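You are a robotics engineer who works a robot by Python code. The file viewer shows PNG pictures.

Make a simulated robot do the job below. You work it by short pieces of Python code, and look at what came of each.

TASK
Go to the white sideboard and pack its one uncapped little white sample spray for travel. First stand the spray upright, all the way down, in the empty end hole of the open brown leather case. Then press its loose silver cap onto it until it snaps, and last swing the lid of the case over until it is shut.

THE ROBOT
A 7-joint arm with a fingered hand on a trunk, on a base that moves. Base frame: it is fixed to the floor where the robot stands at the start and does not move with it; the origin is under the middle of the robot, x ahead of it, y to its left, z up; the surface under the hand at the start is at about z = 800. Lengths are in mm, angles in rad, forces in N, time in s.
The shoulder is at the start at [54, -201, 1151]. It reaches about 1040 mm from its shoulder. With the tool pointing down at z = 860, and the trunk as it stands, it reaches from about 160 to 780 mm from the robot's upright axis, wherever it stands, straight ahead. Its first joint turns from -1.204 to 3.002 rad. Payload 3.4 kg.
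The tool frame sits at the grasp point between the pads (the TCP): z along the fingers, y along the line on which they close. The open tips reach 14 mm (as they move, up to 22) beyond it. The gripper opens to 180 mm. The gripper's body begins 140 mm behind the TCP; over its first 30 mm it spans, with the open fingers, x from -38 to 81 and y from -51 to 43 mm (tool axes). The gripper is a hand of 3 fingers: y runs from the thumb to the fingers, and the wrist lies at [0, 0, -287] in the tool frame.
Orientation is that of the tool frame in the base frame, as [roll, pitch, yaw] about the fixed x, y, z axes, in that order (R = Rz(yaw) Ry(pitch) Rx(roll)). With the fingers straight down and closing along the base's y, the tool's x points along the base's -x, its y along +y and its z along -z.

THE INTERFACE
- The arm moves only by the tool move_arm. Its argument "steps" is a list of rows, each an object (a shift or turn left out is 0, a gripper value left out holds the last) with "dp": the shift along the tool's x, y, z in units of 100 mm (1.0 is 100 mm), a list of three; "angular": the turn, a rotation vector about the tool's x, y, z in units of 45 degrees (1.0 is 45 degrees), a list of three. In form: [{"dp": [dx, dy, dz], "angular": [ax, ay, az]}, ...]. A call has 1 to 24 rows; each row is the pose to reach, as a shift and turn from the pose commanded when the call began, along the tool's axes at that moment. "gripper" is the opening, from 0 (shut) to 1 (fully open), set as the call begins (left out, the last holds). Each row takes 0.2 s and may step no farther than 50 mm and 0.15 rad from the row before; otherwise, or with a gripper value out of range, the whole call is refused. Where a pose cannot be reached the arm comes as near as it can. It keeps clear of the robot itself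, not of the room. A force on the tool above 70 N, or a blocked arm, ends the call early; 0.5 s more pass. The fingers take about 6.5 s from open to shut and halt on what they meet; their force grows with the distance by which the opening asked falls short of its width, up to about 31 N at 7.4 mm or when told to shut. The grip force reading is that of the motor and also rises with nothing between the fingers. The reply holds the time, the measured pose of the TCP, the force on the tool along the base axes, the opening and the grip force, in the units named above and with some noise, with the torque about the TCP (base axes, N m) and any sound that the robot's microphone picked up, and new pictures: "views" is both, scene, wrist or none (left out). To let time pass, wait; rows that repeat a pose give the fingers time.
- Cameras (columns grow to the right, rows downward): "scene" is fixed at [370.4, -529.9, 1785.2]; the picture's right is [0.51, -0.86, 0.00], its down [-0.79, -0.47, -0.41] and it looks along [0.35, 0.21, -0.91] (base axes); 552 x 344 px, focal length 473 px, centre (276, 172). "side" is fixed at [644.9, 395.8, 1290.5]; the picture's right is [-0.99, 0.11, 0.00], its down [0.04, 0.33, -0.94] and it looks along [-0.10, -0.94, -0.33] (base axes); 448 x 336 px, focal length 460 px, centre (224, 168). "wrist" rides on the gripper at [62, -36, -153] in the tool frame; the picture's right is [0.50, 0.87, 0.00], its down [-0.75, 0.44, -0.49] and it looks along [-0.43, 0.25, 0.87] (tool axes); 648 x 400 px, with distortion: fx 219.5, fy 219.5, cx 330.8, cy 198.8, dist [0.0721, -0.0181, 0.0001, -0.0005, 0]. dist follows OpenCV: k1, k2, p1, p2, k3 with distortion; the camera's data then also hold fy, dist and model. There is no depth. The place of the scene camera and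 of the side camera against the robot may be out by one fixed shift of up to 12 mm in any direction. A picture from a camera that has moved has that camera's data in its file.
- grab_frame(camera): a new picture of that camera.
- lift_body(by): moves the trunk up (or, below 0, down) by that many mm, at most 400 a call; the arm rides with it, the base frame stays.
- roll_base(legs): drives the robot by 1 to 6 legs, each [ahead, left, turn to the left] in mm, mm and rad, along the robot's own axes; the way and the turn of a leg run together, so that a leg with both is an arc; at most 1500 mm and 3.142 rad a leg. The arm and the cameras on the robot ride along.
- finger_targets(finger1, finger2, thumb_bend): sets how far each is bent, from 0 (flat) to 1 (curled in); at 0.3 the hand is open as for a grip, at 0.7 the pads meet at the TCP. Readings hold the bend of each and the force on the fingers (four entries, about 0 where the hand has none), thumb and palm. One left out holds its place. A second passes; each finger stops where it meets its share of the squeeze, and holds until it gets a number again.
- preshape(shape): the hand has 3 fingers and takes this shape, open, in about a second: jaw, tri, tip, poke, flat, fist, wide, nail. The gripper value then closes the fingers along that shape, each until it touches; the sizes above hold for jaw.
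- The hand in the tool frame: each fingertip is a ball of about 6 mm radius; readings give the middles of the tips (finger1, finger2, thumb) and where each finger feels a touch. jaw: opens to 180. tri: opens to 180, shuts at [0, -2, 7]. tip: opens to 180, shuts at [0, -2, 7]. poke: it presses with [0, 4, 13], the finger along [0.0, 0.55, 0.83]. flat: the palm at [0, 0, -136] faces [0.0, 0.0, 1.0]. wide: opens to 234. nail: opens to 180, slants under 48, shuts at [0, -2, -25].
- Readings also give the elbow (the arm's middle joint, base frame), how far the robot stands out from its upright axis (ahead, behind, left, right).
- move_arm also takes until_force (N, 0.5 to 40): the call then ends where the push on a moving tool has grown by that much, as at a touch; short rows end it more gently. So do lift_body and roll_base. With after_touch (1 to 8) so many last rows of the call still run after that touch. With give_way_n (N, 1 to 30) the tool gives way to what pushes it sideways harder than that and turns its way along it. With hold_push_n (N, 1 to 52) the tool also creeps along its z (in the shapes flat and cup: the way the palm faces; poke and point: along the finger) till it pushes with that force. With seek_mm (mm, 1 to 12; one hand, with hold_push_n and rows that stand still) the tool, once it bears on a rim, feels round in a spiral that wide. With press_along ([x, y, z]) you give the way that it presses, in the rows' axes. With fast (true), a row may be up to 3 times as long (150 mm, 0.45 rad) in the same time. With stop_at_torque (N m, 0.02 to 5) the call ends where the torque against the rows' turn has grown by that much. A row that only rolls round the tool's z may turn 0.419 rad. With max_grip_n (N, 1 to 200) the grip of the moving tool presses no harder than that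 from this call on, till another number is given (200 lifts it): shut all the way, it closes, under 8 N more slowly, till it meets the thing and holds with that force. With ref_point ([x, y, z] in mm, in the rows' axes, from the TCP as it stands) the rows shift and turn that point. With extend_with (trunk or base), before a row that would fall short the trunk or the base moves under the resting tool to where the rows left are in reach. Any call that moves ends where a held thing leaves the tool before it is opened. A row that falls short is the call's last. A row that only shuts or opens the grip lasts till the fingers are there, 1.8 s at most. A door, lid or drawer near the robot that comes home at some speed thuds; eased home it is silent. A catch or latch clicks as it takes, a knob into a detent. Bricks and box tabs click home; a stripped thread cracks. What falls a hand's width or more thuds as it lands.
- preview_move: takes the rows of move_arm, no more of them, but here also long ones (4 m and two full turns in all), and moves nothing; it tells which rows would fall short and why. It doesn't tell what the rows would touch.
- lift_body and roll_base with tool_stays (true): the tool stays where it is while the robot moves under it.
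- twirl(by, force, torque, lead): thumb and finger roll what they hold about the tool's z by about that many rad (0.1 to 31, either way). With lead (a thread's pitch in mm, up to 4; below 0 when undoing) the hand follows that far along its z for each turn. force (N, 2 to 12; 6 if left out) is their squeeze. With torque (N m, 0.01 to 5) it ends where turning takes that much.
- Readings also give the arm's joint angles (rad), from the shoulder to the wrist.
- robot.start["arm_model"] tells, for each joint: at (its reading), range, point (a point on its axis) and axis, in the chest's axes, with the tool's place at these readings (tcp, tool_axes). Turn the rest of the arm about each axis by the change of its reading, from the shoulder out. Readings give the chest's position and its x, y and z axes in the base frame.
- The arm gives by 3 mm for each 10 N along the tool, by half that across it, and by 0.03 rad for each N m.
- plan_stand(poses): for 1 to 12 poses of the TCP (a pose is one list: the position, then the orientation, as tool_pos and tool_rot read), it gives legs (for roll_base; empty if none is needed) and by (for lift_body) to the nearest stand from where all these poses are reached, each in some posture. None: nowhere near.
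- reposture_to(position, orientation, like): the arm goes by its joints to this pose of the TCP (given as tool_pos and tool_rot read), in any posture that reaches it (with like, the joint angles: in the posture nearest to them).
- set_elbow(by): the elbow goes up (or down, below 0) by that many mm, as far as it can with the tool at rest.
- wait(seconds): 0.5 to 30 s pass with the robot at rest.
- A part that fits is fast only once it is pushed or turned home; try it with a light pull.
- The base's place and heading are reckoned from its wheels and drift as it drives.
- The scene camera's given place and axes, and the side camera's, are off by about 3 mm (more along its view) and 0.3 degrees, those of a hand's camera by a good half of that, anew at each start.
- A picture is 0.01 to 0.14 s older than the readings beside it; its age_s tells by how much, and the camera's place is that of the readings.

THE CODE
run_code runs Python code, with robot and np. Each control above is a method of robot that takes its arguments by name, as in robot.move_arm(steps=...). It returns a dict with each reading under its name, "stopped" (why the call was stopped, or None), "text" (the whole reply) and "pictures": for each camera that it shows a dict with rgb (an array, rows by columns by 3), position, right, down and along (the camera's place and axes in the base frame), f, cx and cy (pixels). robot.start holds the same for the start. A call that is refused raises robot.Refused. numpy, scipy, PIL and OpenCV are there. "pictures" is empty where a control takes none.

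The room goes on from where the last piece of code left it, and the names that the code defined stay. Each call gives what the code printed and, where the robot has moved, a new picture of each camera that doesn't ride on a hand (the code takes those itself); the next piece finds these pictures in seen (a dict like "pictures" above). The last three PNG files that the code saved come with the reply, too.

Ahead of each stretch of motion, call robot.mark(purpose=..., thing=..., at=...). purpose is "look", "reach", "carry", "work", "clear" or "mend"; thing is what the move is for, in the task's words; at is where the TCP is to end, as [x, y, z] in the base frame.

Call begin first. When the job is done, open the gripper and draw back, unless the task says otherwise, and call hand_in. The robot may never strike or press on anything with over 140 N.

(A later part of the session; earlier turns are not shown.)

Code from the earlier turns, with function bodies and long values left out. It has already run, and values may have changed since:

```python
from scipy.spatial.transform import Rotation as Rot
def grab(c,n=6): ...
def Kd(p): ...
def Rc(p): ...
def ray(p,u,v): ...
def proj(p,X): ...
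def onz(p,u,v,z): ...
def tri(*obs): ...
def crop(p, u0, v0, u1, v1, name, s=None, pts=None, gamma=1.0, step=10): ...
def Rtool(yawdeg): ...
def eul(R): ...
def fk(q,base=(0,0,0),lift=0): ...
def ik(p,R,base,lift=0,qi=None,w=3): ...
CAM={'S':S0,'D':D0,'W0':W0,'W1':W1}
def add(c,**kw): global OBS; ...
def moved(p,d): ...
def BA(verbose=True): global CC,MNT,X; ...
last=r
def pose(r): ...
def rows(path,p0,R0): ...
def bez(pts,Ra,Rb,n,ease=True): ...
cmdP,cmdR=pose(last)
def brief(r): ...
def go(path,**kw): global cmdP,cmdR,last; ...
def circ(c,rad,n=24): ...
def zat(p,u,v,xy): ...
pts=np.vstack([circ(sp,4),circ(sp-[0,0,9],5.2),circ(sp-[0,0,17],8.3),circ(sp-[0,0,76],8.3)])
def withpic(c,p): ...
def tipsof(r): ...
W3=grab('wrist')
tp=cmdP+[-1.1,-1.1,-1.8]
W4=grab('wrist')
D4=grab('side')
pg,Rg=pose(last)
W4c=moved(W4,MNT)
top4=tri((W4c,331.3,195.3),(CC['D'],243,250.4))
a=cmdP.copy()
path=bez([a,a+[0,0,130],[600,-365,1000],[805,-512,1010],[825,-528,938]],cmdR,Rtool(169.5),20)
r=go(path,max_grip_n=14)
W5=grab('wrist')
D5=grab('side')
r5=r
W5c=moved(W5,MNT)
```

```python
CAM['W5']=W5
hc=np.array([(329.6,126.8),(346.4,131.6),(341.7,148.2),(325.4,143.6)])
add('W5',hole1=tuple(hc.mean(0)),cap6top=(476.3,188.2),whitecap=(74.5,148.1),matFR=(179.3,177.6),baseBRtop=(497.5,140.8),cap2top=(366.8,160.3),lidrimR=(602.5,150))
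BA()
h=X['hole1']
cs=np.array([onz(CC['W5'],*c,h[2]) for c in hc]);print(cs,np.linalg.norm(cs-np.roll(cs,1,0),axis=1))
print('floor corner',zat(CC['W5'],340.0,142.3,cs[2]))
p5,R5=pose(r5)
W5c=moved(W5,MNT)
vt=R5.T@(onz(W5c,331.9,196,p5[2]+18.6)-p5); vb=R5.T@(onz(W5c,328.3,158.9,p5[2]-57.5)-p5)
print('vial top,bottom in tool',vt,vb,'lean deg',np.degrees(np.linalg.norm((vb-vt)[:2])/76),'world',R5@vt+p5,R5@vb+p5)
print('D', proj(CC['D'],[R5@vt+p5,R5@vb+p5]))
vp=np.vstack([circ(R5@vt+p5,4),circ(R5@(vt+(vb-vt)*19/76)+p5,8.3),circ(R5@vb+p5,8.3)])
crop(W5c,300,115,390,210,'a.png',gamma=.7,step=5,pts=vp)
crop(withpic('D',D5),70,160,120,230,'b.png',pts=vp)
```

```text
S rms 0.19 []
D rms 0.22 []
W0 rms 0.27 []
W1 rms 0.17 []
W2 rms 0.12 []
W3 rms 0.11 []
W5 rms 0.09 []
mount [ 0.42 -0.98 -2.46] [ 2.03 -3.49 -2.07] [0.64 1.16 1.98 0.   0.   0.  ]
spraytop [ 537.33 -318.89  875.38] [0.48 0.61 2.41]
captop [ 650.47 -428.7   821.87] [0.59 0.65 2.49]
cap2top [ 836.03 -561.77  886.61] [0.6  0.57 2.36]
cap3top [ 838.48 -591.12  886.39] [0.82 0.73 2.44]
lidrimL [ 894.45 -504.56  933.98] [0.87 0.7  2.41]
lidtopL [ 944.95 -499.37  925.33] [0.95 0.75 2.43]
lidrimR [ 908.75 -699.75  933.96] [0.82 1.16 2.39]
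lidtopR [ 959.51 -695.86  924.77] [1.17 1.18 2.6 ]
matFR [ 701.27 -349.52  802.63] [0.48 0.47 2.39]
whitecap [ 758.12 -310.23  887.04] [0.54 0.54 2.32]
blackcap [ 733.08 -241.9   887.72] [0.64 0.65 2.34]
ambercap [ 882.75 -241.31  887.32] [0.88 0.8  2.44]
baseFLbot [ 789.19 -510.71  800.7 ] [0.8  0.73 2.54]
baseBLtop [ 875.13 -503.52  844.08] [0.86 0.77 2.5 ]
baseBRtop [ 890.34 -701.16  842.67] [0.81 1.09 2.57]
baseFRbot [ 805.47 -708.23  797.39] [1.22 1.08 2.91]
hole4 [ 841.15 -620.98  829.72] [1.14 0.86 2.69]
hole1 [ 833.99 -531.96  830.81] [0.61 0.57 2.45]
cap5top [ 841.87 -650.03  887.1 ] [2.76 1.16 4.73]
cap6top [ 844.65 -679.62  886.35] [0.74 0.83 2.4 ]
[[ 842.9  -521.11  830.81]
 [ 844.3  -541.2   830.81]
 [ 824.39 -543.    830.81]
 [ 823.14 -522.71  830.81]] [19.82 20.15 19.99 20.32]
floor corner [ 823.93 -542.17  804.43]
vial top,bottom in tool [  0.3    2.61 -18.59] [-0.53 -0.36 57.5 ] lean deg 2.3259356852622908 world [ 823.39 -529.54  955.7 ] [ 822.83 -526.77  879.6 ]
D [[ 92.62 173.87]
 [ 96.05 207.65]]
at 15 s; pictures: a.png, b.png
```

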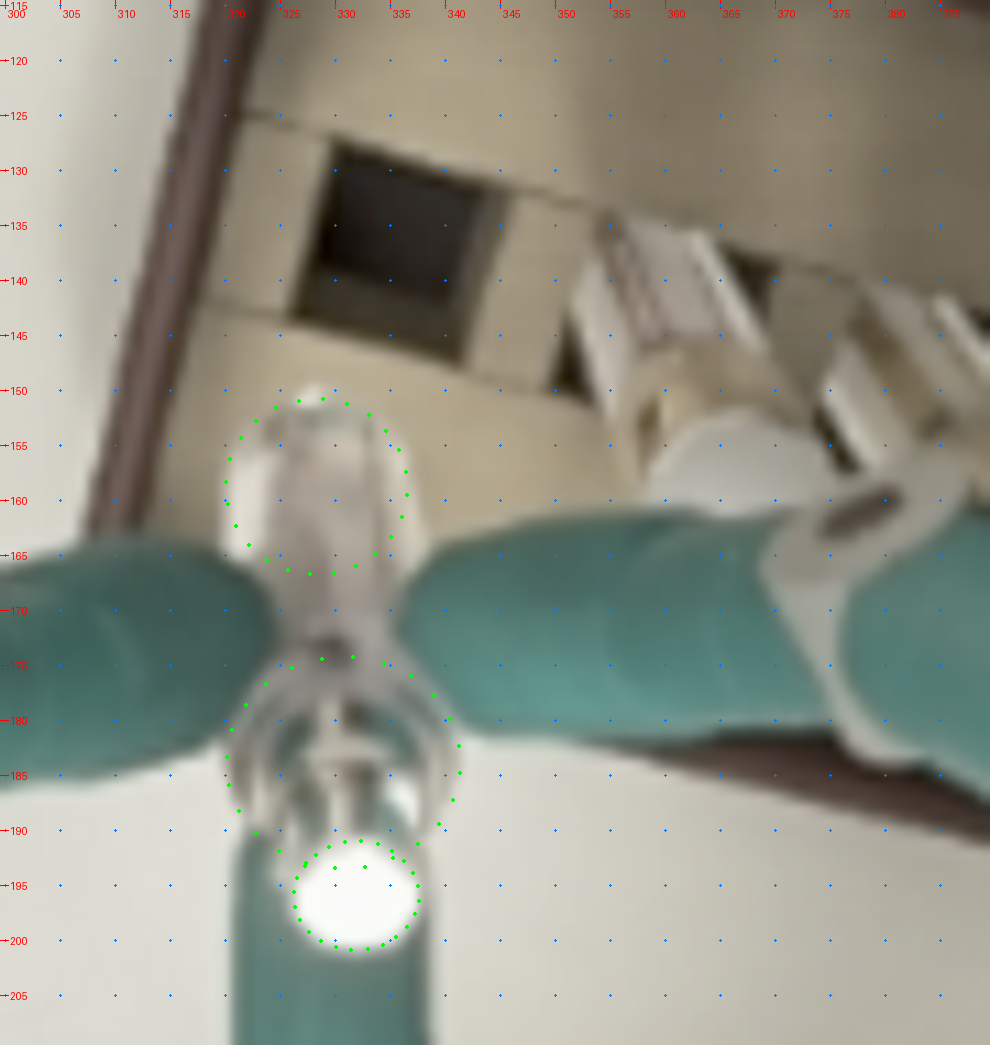

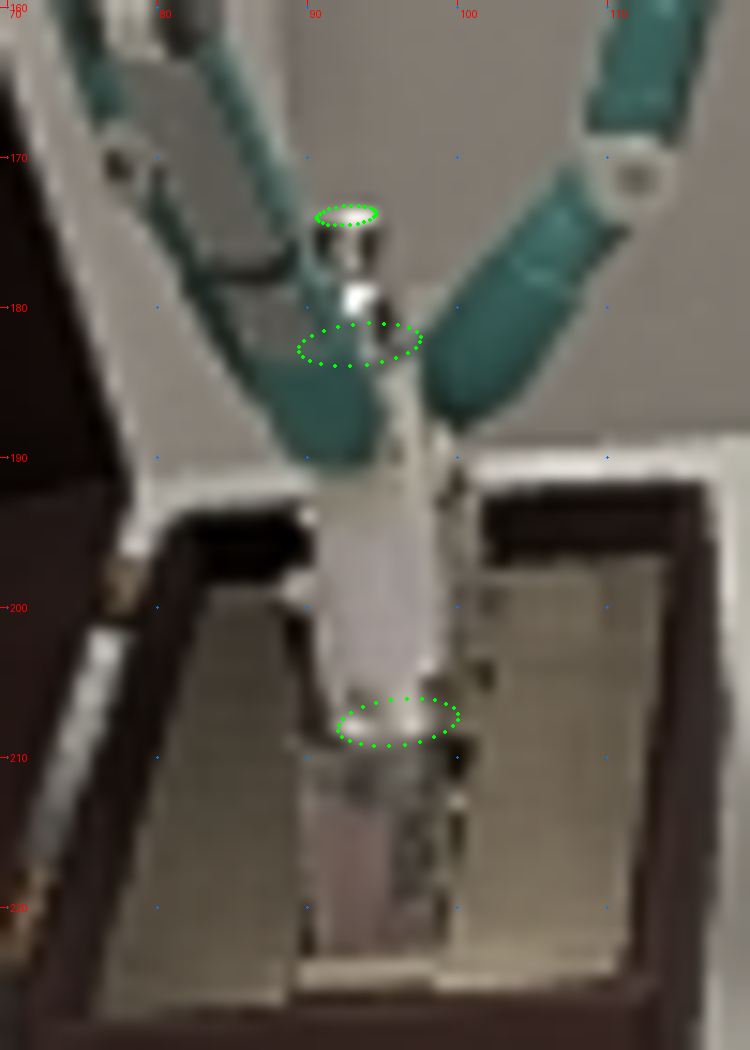

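```python
vt=np.array([0.45,2.2,-18.6]);vb=np.array([0.0,-0.6,57.5])
ax=R5@(vt-vb);ax/=np.linalg.norm(ax)
dR=Rot.from_rotvec(np.cross(ax,[0,0,1])).as_matrix()
Rins=dR@cmdR; Rm=dR@R5
H=np.array([833.8,-532.0,830.8])
bias=np.array([-1.3,0.7,0.4])
tp=H+[0,0,5]-Rm@vb-bias;print(tp)
r=go(bez([cmdP,[tp[0],tp[1],920],tp],cmdR,Rins,6))
W6=grab('wrist');D6=grab('side');r6=r
W6c=moved(W6,MNT);p6,R6=pose(r6)
print('foot',R6@vb+p6,'top',R6@vt+p6)
crop(W6c,295,125,385,210,'a.png',gamma=.7,step=5,pts=np.vstack([cs,circ(R6@vb+p6,8.3)]))
crop(withpic('D',D6),40,140,130,250,'b.png')
crop(W6c,200,40,648,260,'c.png',gamma=.6,step=20,s=4)
```

```text
[ 835.05 -531.15  892.88]
t 17.1 stopped None pos [ 834.2 -531.3  895. ] err [-0.85 -0.15  2.12] roterr(mrad) [ 1.55 -0.47 -2.87] F [-0.5, -0.6, -0.4] T [0.02, -0.04, 0.01] w 13.5 ff 14.1
foot [ 834.49 -532.53  837.51] top [ 834.18 -532.95  913.66]
at 17 s; pictures: scene, side, a.png, b.png, c.png
```

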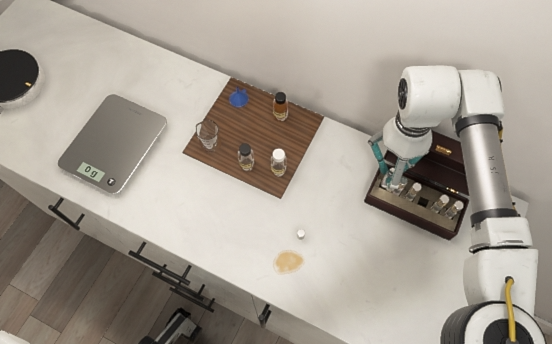

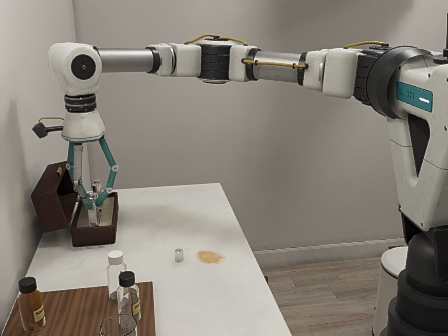

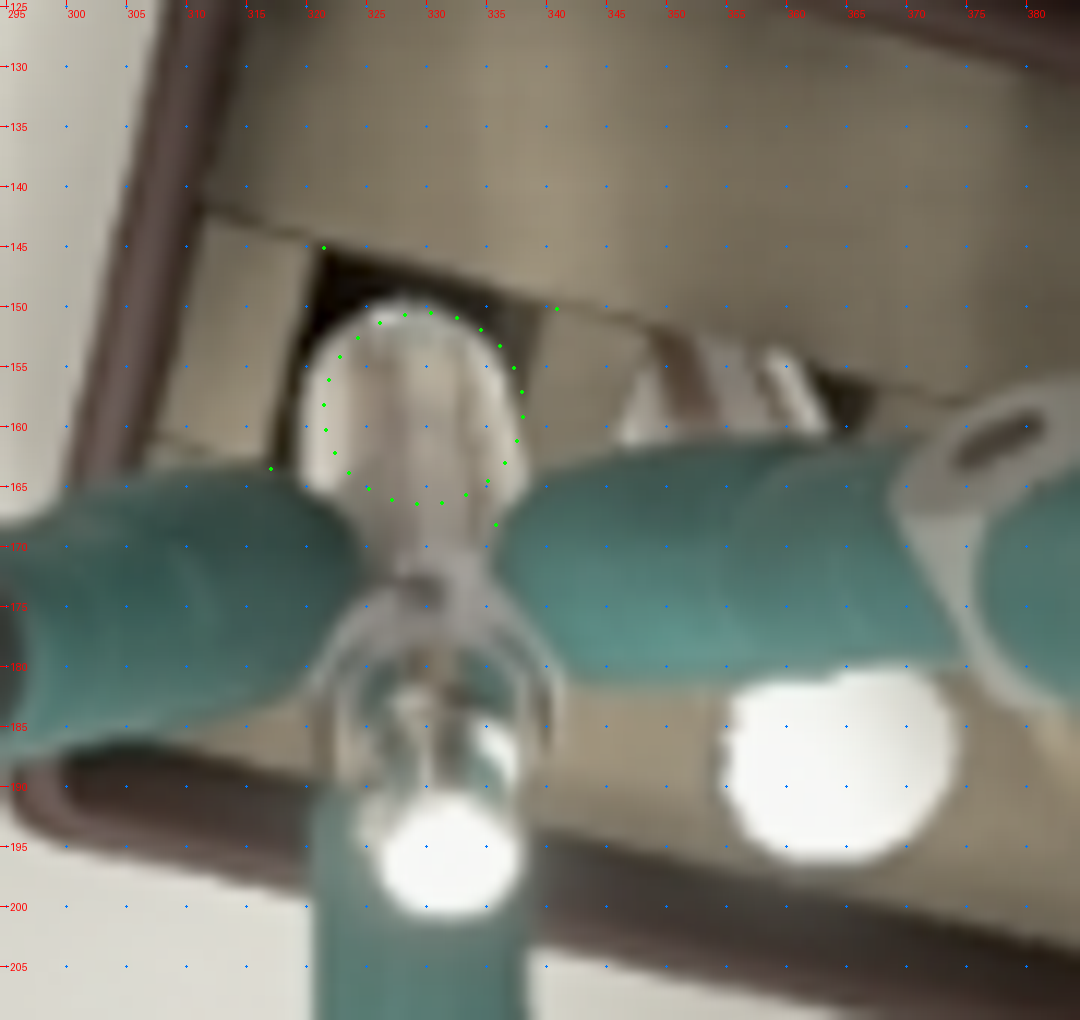

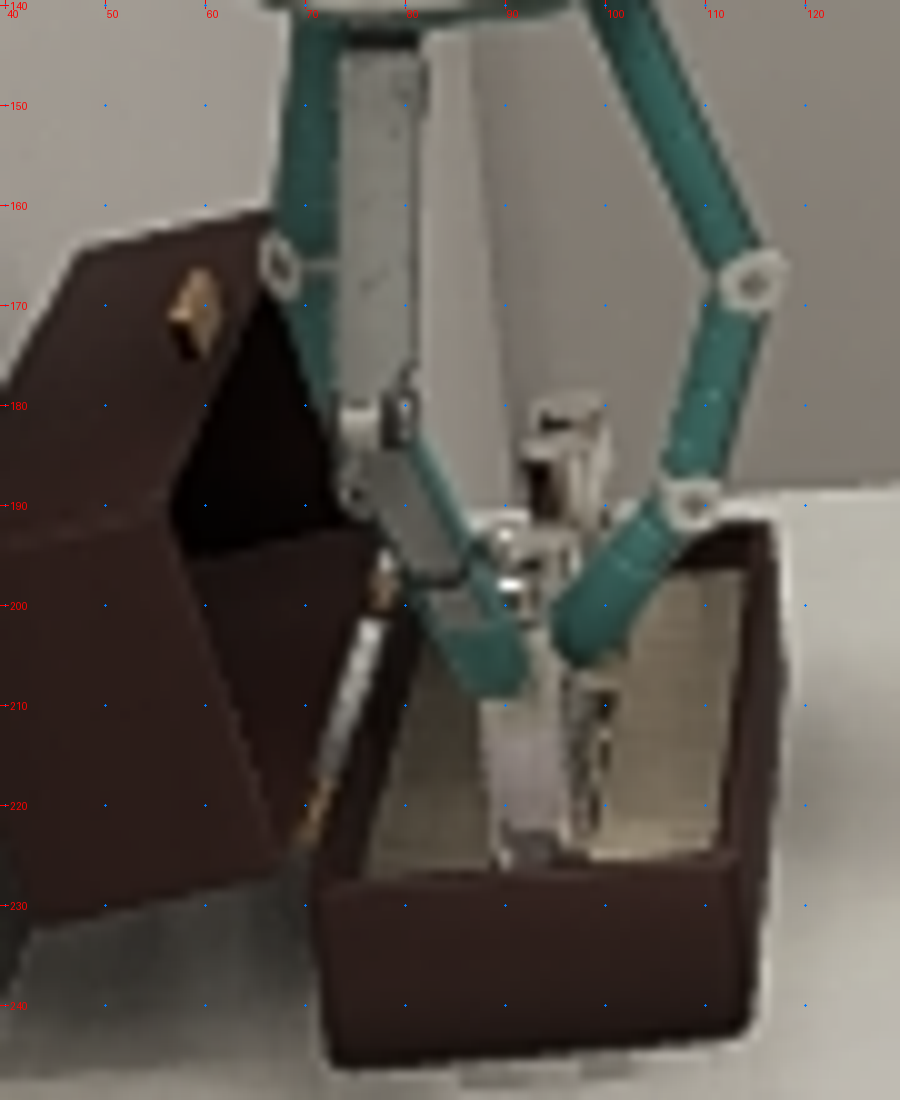

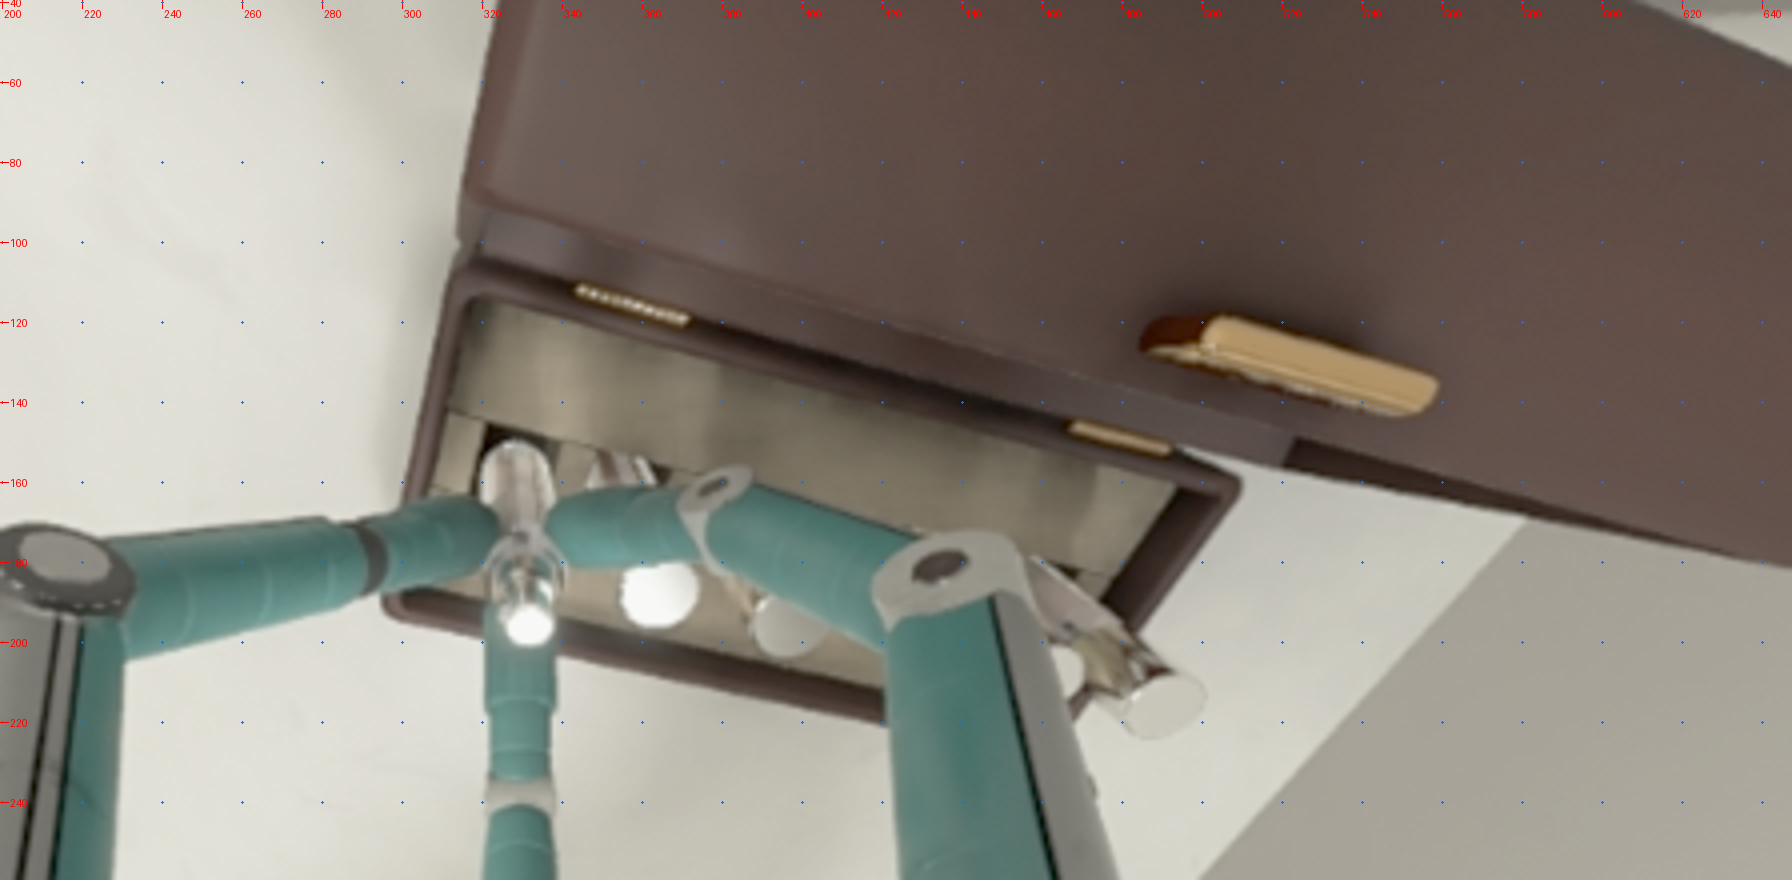

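```python
th=np.radians(4.3);N=np.array([np.cos(th),np.sin(th),0]);L=np.array([-np.sin(th),np.cos(th),0]);Z=np.array([0,0,1.])
kn=tri((W6c,434.5,181),(CC['D'],67.5,166));print(kn,R6.T@(kn[0]-p6),'gap to lid rim',(X['lidrimL']-kn[0])@N)
if (X['lidrimL']-kn[0])@N>9:
    a=cmdP+[-0.6,0.1,0]
    r=go([(a-[0,0,d],cmdR) for d in (3,6,9,13,17,21,25,28,30,32,33.5,35,36.5,38,39.5)],until_force=3)
    print(r['text'])
    W7=grab('wrist');D7=grab('side');r7=r
    W7c=moved(W7,MNT);p7,R7=pose(r7)
    print('foot',R7@vb+p7,'top',R7@vt+p7)
    crop(W7c,285,125,405,240,'a.png',gamma=.7,step=5)
    crop(withpic('D',D7),40,140,130,250,'b.png')
```

```text
(array([ 880.12, -559.1 ,  964.69]), array([0.66, 0.66])) [ 50.89  20.94 -68.63] gap to lid rim 18.38728243665858
t 20.2 stopped stopped in row 13: the force on the tool changed by as much as was asked; the commanded pose now lies on the row's line, as far along as the tool got pos [ 833.2 -530.6  862.1] err [0. 0. 0.] roterr(mrad) [0. 0. 0.] F [-0.2, 0.0, 1.2] T [0.01, -0.03, 0.0] w 13.6 ff 13.9
time: 20.2
tool_pos: [833.2, -530.6, 862.1]
tool_rot: [3.111, -0.009, -0.186]
force: [-0.2, 0.0, 1.2]
ft_torque: [0.01, -0.03, 0.0]
width: 13.6
finger_force: 13.9
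shape: jaw
bend: [0.68, 0.68, 0.67]
finger forces: [13.8, 12.9, 0.0, 0.0, 13.0, 0.1]
fingertips: [[10.2, 6.1, 6.7], [-9.8, 6.0, 6.8], [-0.4, -10.7, 6.1]]
touch: [[7.5, 5.3, 6.1], [-6.5, 4.1, 5.7], [-0.7, -7.5, 7.1]]
joint angles: [1.682, 0.667, -1.555, 1.211, -1.613, 1.597, -0.836]
elbow: [544.8, -732.1, 1154.8]
joints allow a turn about the tool's z of: [3.84, -2.094]
trunk travel left (down, up): [-259.0, 283.0]
robot x, y, heading: [160.1, -316.6, 0.007]
stands out: [760.0, 280.0, 265.0, 490.0]
chest position: [202.3, -324.3, 1152.4]
chest axes: [[0.9931, 0.0073, -0.1168], [-0.0069, 1.0, 0.0041], [0.1168, -0.0033, 0.9932]]
stopped in row 13: the force on the tool changed by as much as was asked; the commanded pose now lies on the row's line, as far along as the tool got
foot [ 833.49 -531.83  804.61] top [ 833.18 -532.25  880.76]
at 20 s; pictures: scene, side, a.png, b.png
```

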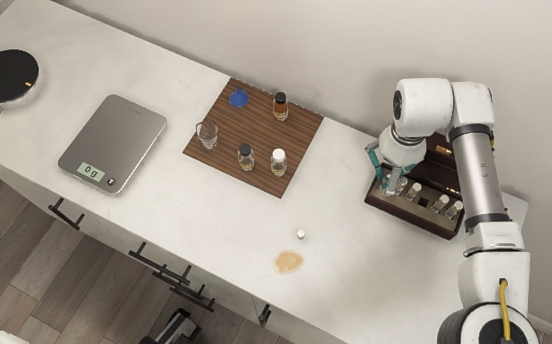

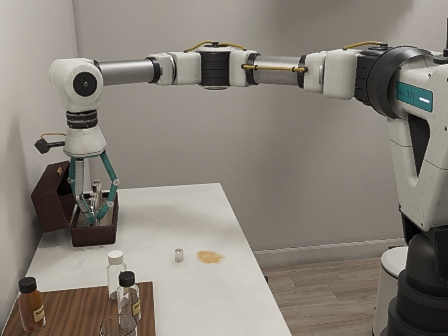

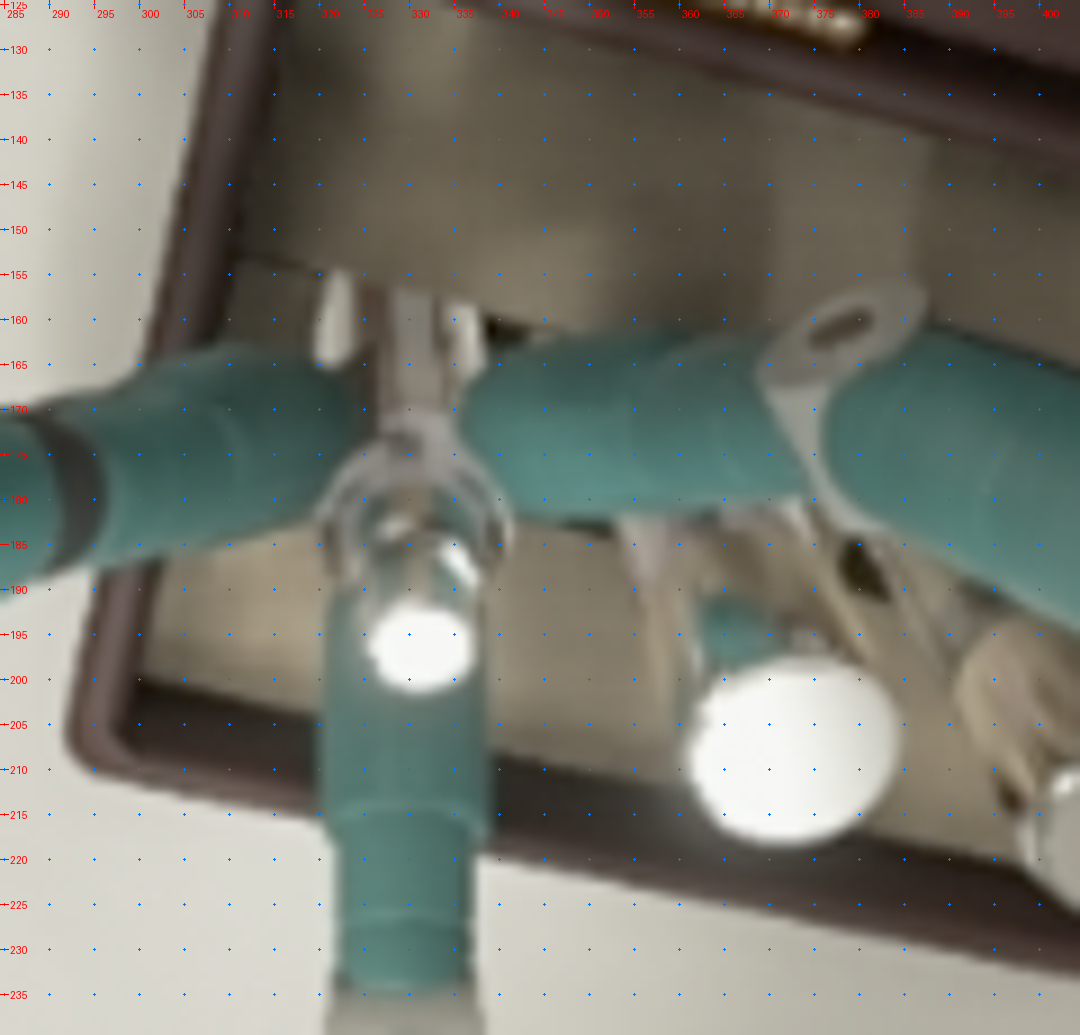

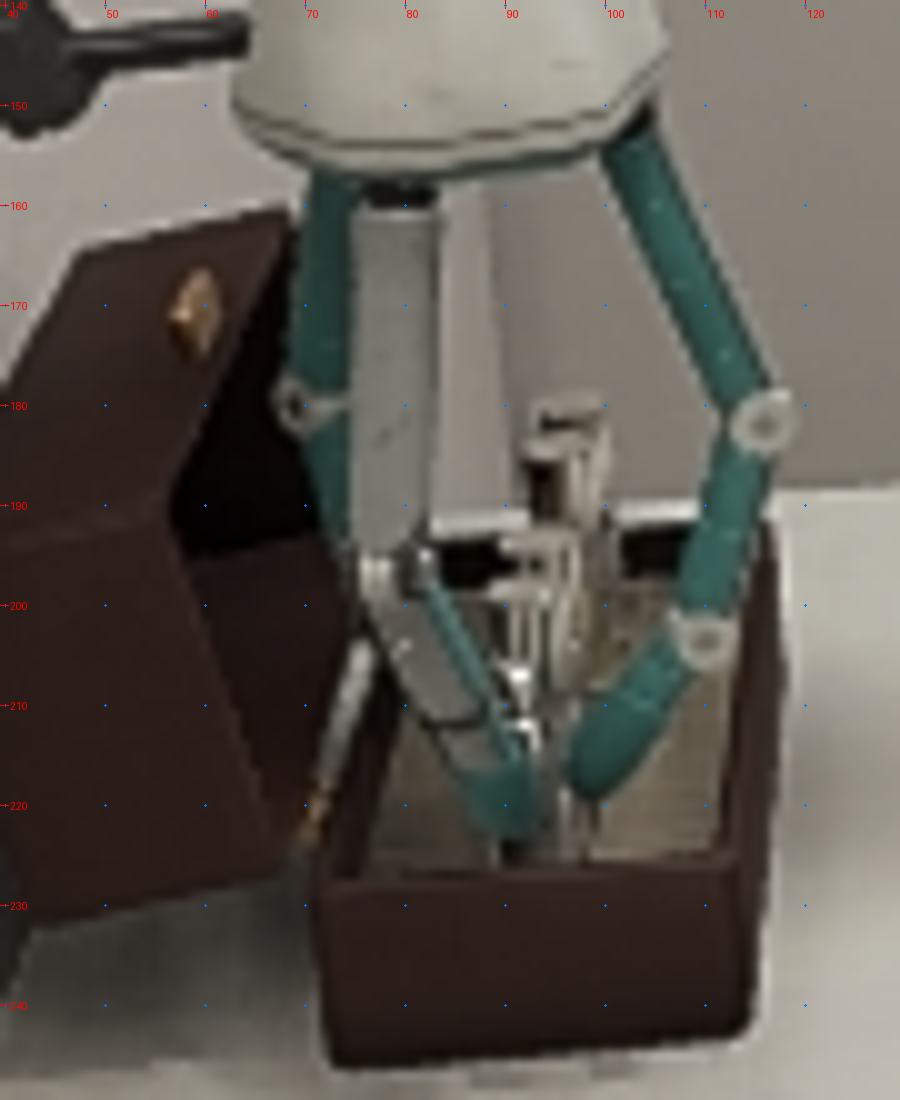

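```python
cmdR=Rins;cmdP=np.array([a[0],a[1],861.5])
robot.mark(purpose='clear',thing='uncapped little white sample spray',at=[834,-530,915])
a=cmdP.copy()
r=go([(a,cmdR)]*2+[(a+[0,0.02*d,d],cmdR) for d in (3,12,30,54)],gripper=0.15)
W8=grab('wrist');D8=grab('side');r8=r
W8c=moved(W8,MNT)
crop(W8c,285,115,405,230,'a.png',gamma=.7,step=5)
if not r['stopped']:
    robot.mark(purpose='reach',thing='loose silver cap',at=[650.5,-428.7,820])
    a=cmdP.copy()
    r=go(bez([a,a+[-20,12,35],[660,-434,950],[651.5,-429,858]],cmdR,Rtool(169.5),12),gripper=0.18)
    W9=grab('wrist');D9=grab('side');r9=r
    W9c=moved(W9,MNT);c=X['captop']
    cp=np.vstack([circ(c,8.6),circ([c[0],c[1],799.5],8.6)])
    crop(W9c,285,125,375,215,'b.png',step=5,pts=cp)
    crop(withpic('D',D9),150,210,210,275,'c.png',pts=np.vstack([cp,tipsof(r)]))
```

```text
t 23.0 stopped None pos [ 832.1 -529.1  915.5] err [-2.35  0.87  0.  ] roterr(mrad) [ 1.55 -0.48 -4.87] F [-0.3, -0.2, 0.4] T [-0.03, 0.02, 0.01] w 28.9 ff 0.2
t 25.9 stopped None pos [ 651.3 -428.8  855.4] err [-0.2  0.2 -2.6] roterr(mrad) [-0.4   1.09 -2.74] F [0.4, 0.0, -0.5] T [0.01, -0.01, 0.03] w 33.9 ff 0.0
at 26 s; pictures: scene, side, a.png, b.png, c.png
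```

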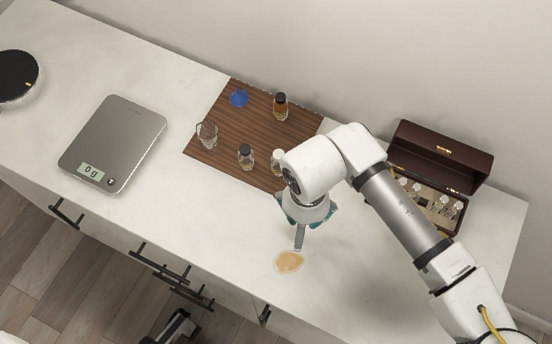

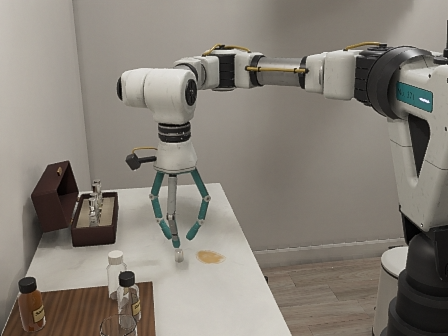

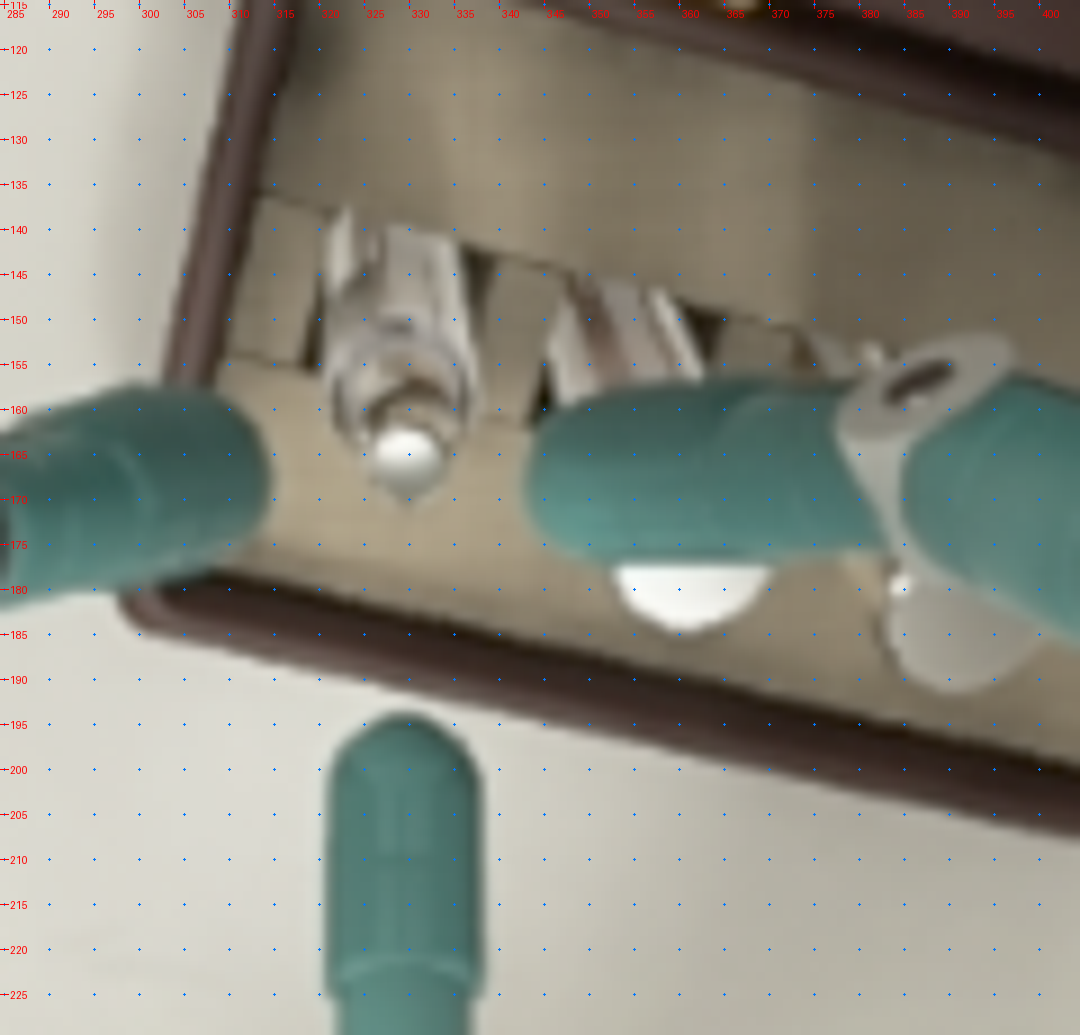

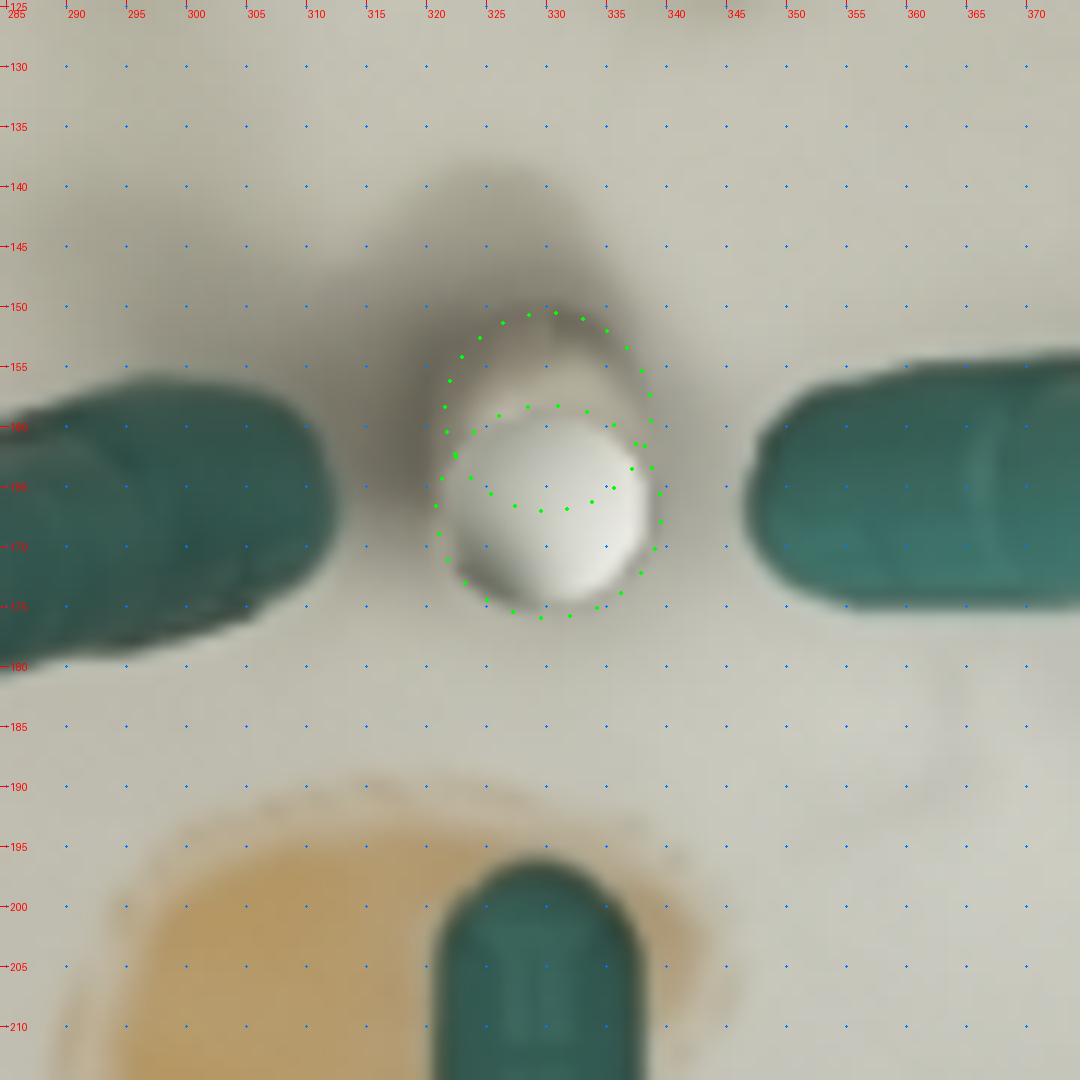

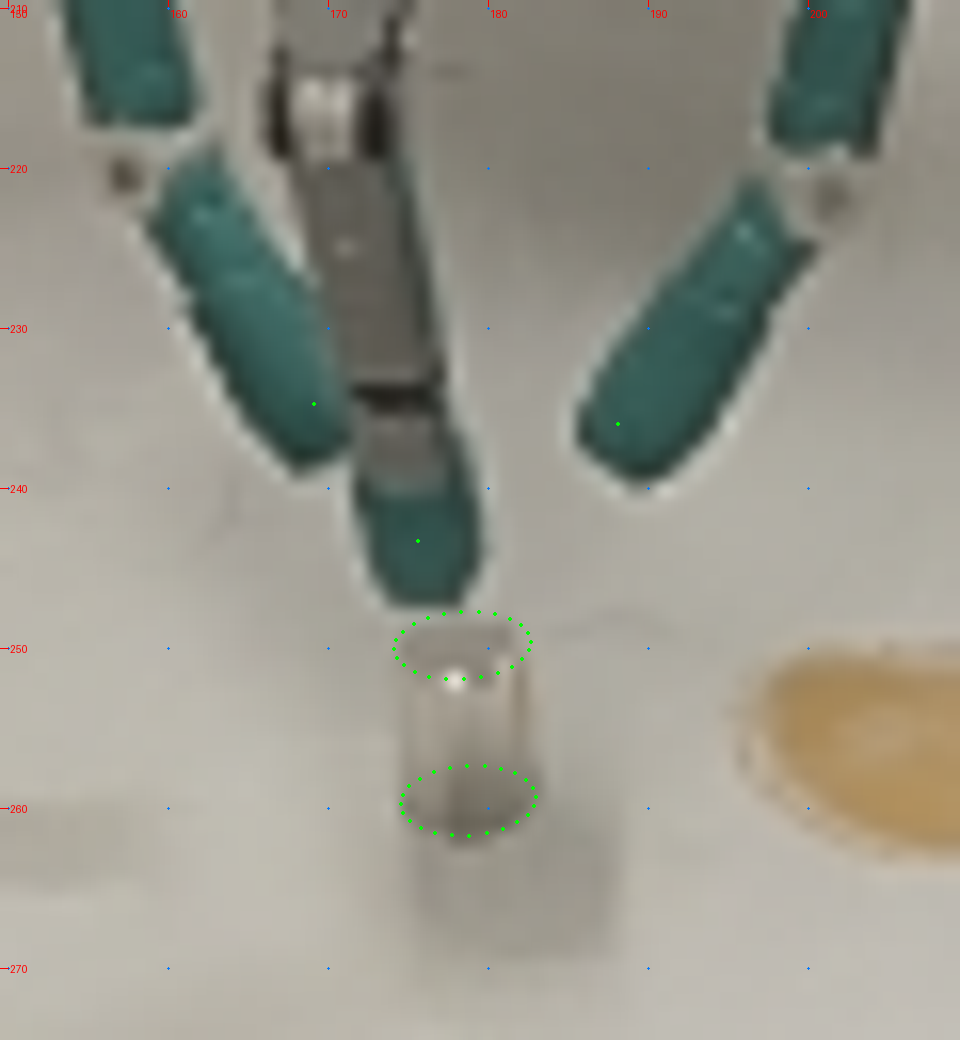

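```python
CAM['W9']=W9;add('W9',captop=(329.8,166.6))
cpos=onz(W9c,329.8,166.6,821.6);print(cpos,'spray top in case',onz(W8c,329.7,166.3,880.5))
a=cmdP.copy();tp=np.array([a[0]-0.5,a[1]+1.3,820.8])
r=go(bez([a,[tp[0],tp[1],840],tp],cmdR,cmdR,5),gripper=0.14)
W10=grab('wrist');r10=r;W10c=moved(W10,MNT)
p,R=pose(r)
crop(W10c,295,145,365,215,'a.png',step=5,pts=np.vstack([circ(cpos,8.3),tipsof(r),[p+R@[0,1.0,p[2]-821.6]]]))
```

```text
[ 650.91 -428.11  821.6 ] spray top in case [ 833.96 -531.79  880.5 ]
t 27.3 stopped None pos [ 649.2 -426.8  822. ] err [-1.8  0.9  1.2] roterr(mrad) [-0.4   1.09 -2.74] F [0.0, 0.3, -0.5] T [0.01, 0.03, -0.03] w 25.1 ff 0.1
at 27 s; pictures: scene, side, a.png
```

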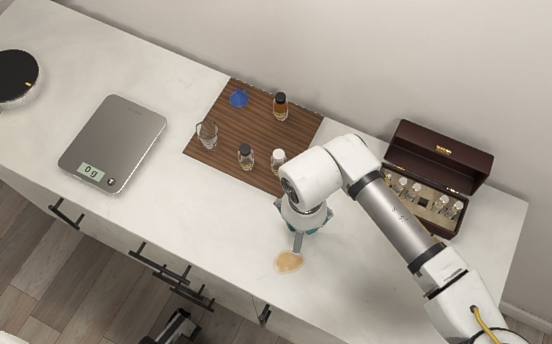

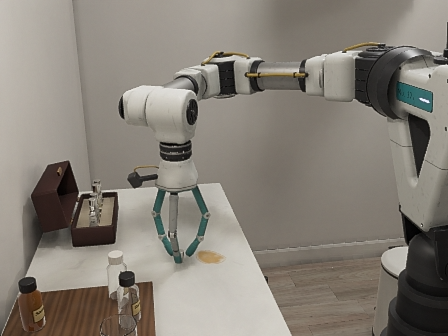

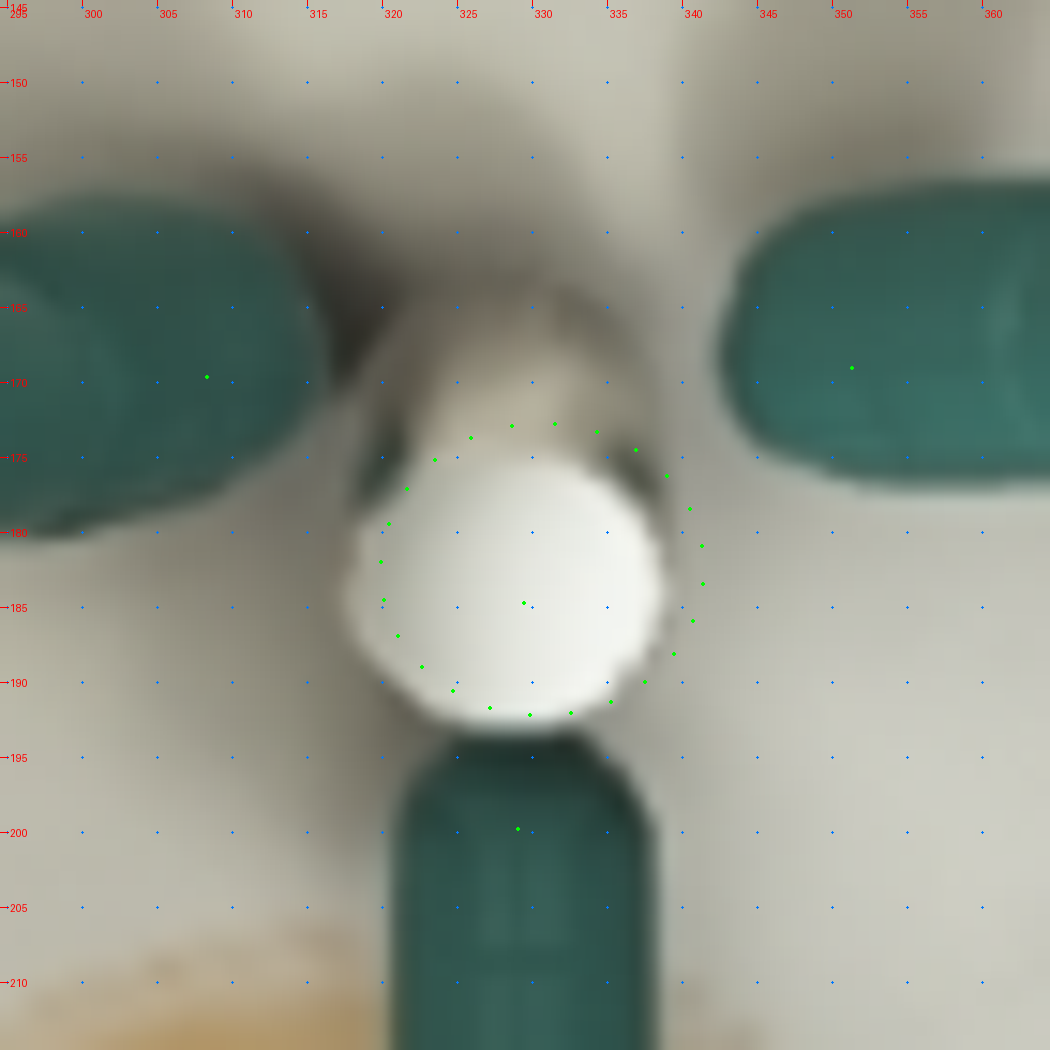

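```python
tp=cmdP+[0.25,1.2,-0.8]
r=go([(tp,cmdR)]*3,gripper=0,max_grip_n=6)
print(r['text'])
W11=grab('wrist');D11=grab('side');r11=r;W11c=moved(W11,MNT);capgrabP=cmdP.copy()
crop(W11c,295,145,365,215,'a.png',step=5)
crop(withpic('D',D11),150,220,210,275,'b.png')
```

```text
t 28.5 stopped None pos [ 649.3 -425.2  819.2] err [-1.95  1.3  -0.8 ] roterr(mrad) [-0.4   1.09 -2.74] F [0.3, 0.9, -1.1] T [0.03, 0.02, 0.05] w 14.9 ff 6.0
time: 28.5
tool_pos: [649.3, -425.2, 819.2]
tool_rot: [3.141, 0.001, -0.186]
force: [0.3, 0.9, -1.1]
mean force: [-0.07, 0.05, 0.51]
ft_torque: [0.03, 0.02, 0.05]
width: 14.9
finger_force: 6.0
shape: jaw
bend: [0.67, 0.67, 0.66]
finger forces: [6.0, 5.6, 0.0, 0.0, 5.9, 0.1]
fingertips: [[10.7, 6.2, 6.8], [-10.2, 5.9, 7.8], [0.5, -13.1, 7.1]]
touch: [[6.9, 4.1, 7.6], [-6.5, 3.8, 8.0], [0.2, -9.3, 6.7]]
joint angles: [1.599, 0.745, -1.571, 1.862, -1.651, 1.538, -0.26]
elbow: [524.5, -755.2, 1124.5]
joints allow a turn about the tool's z of: [3.316, -2.618]
trunk travel left (down, up): [-259.0, 283.0]
robot x, y, heading: [160.1, -316.6, 0.007]
stands out: [593.0, 280.0, 265.0, 512.0]
chest position: [202.0, -324.0, 1152.0]
chest axes: [[0.9931, 0.0073, -0.1169], [-0.0069, 1.0, 0.0039], [0.1169, -0.0031, 0.9931]]
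at 29 s; pictures: scene, side, a.png, b.png
```

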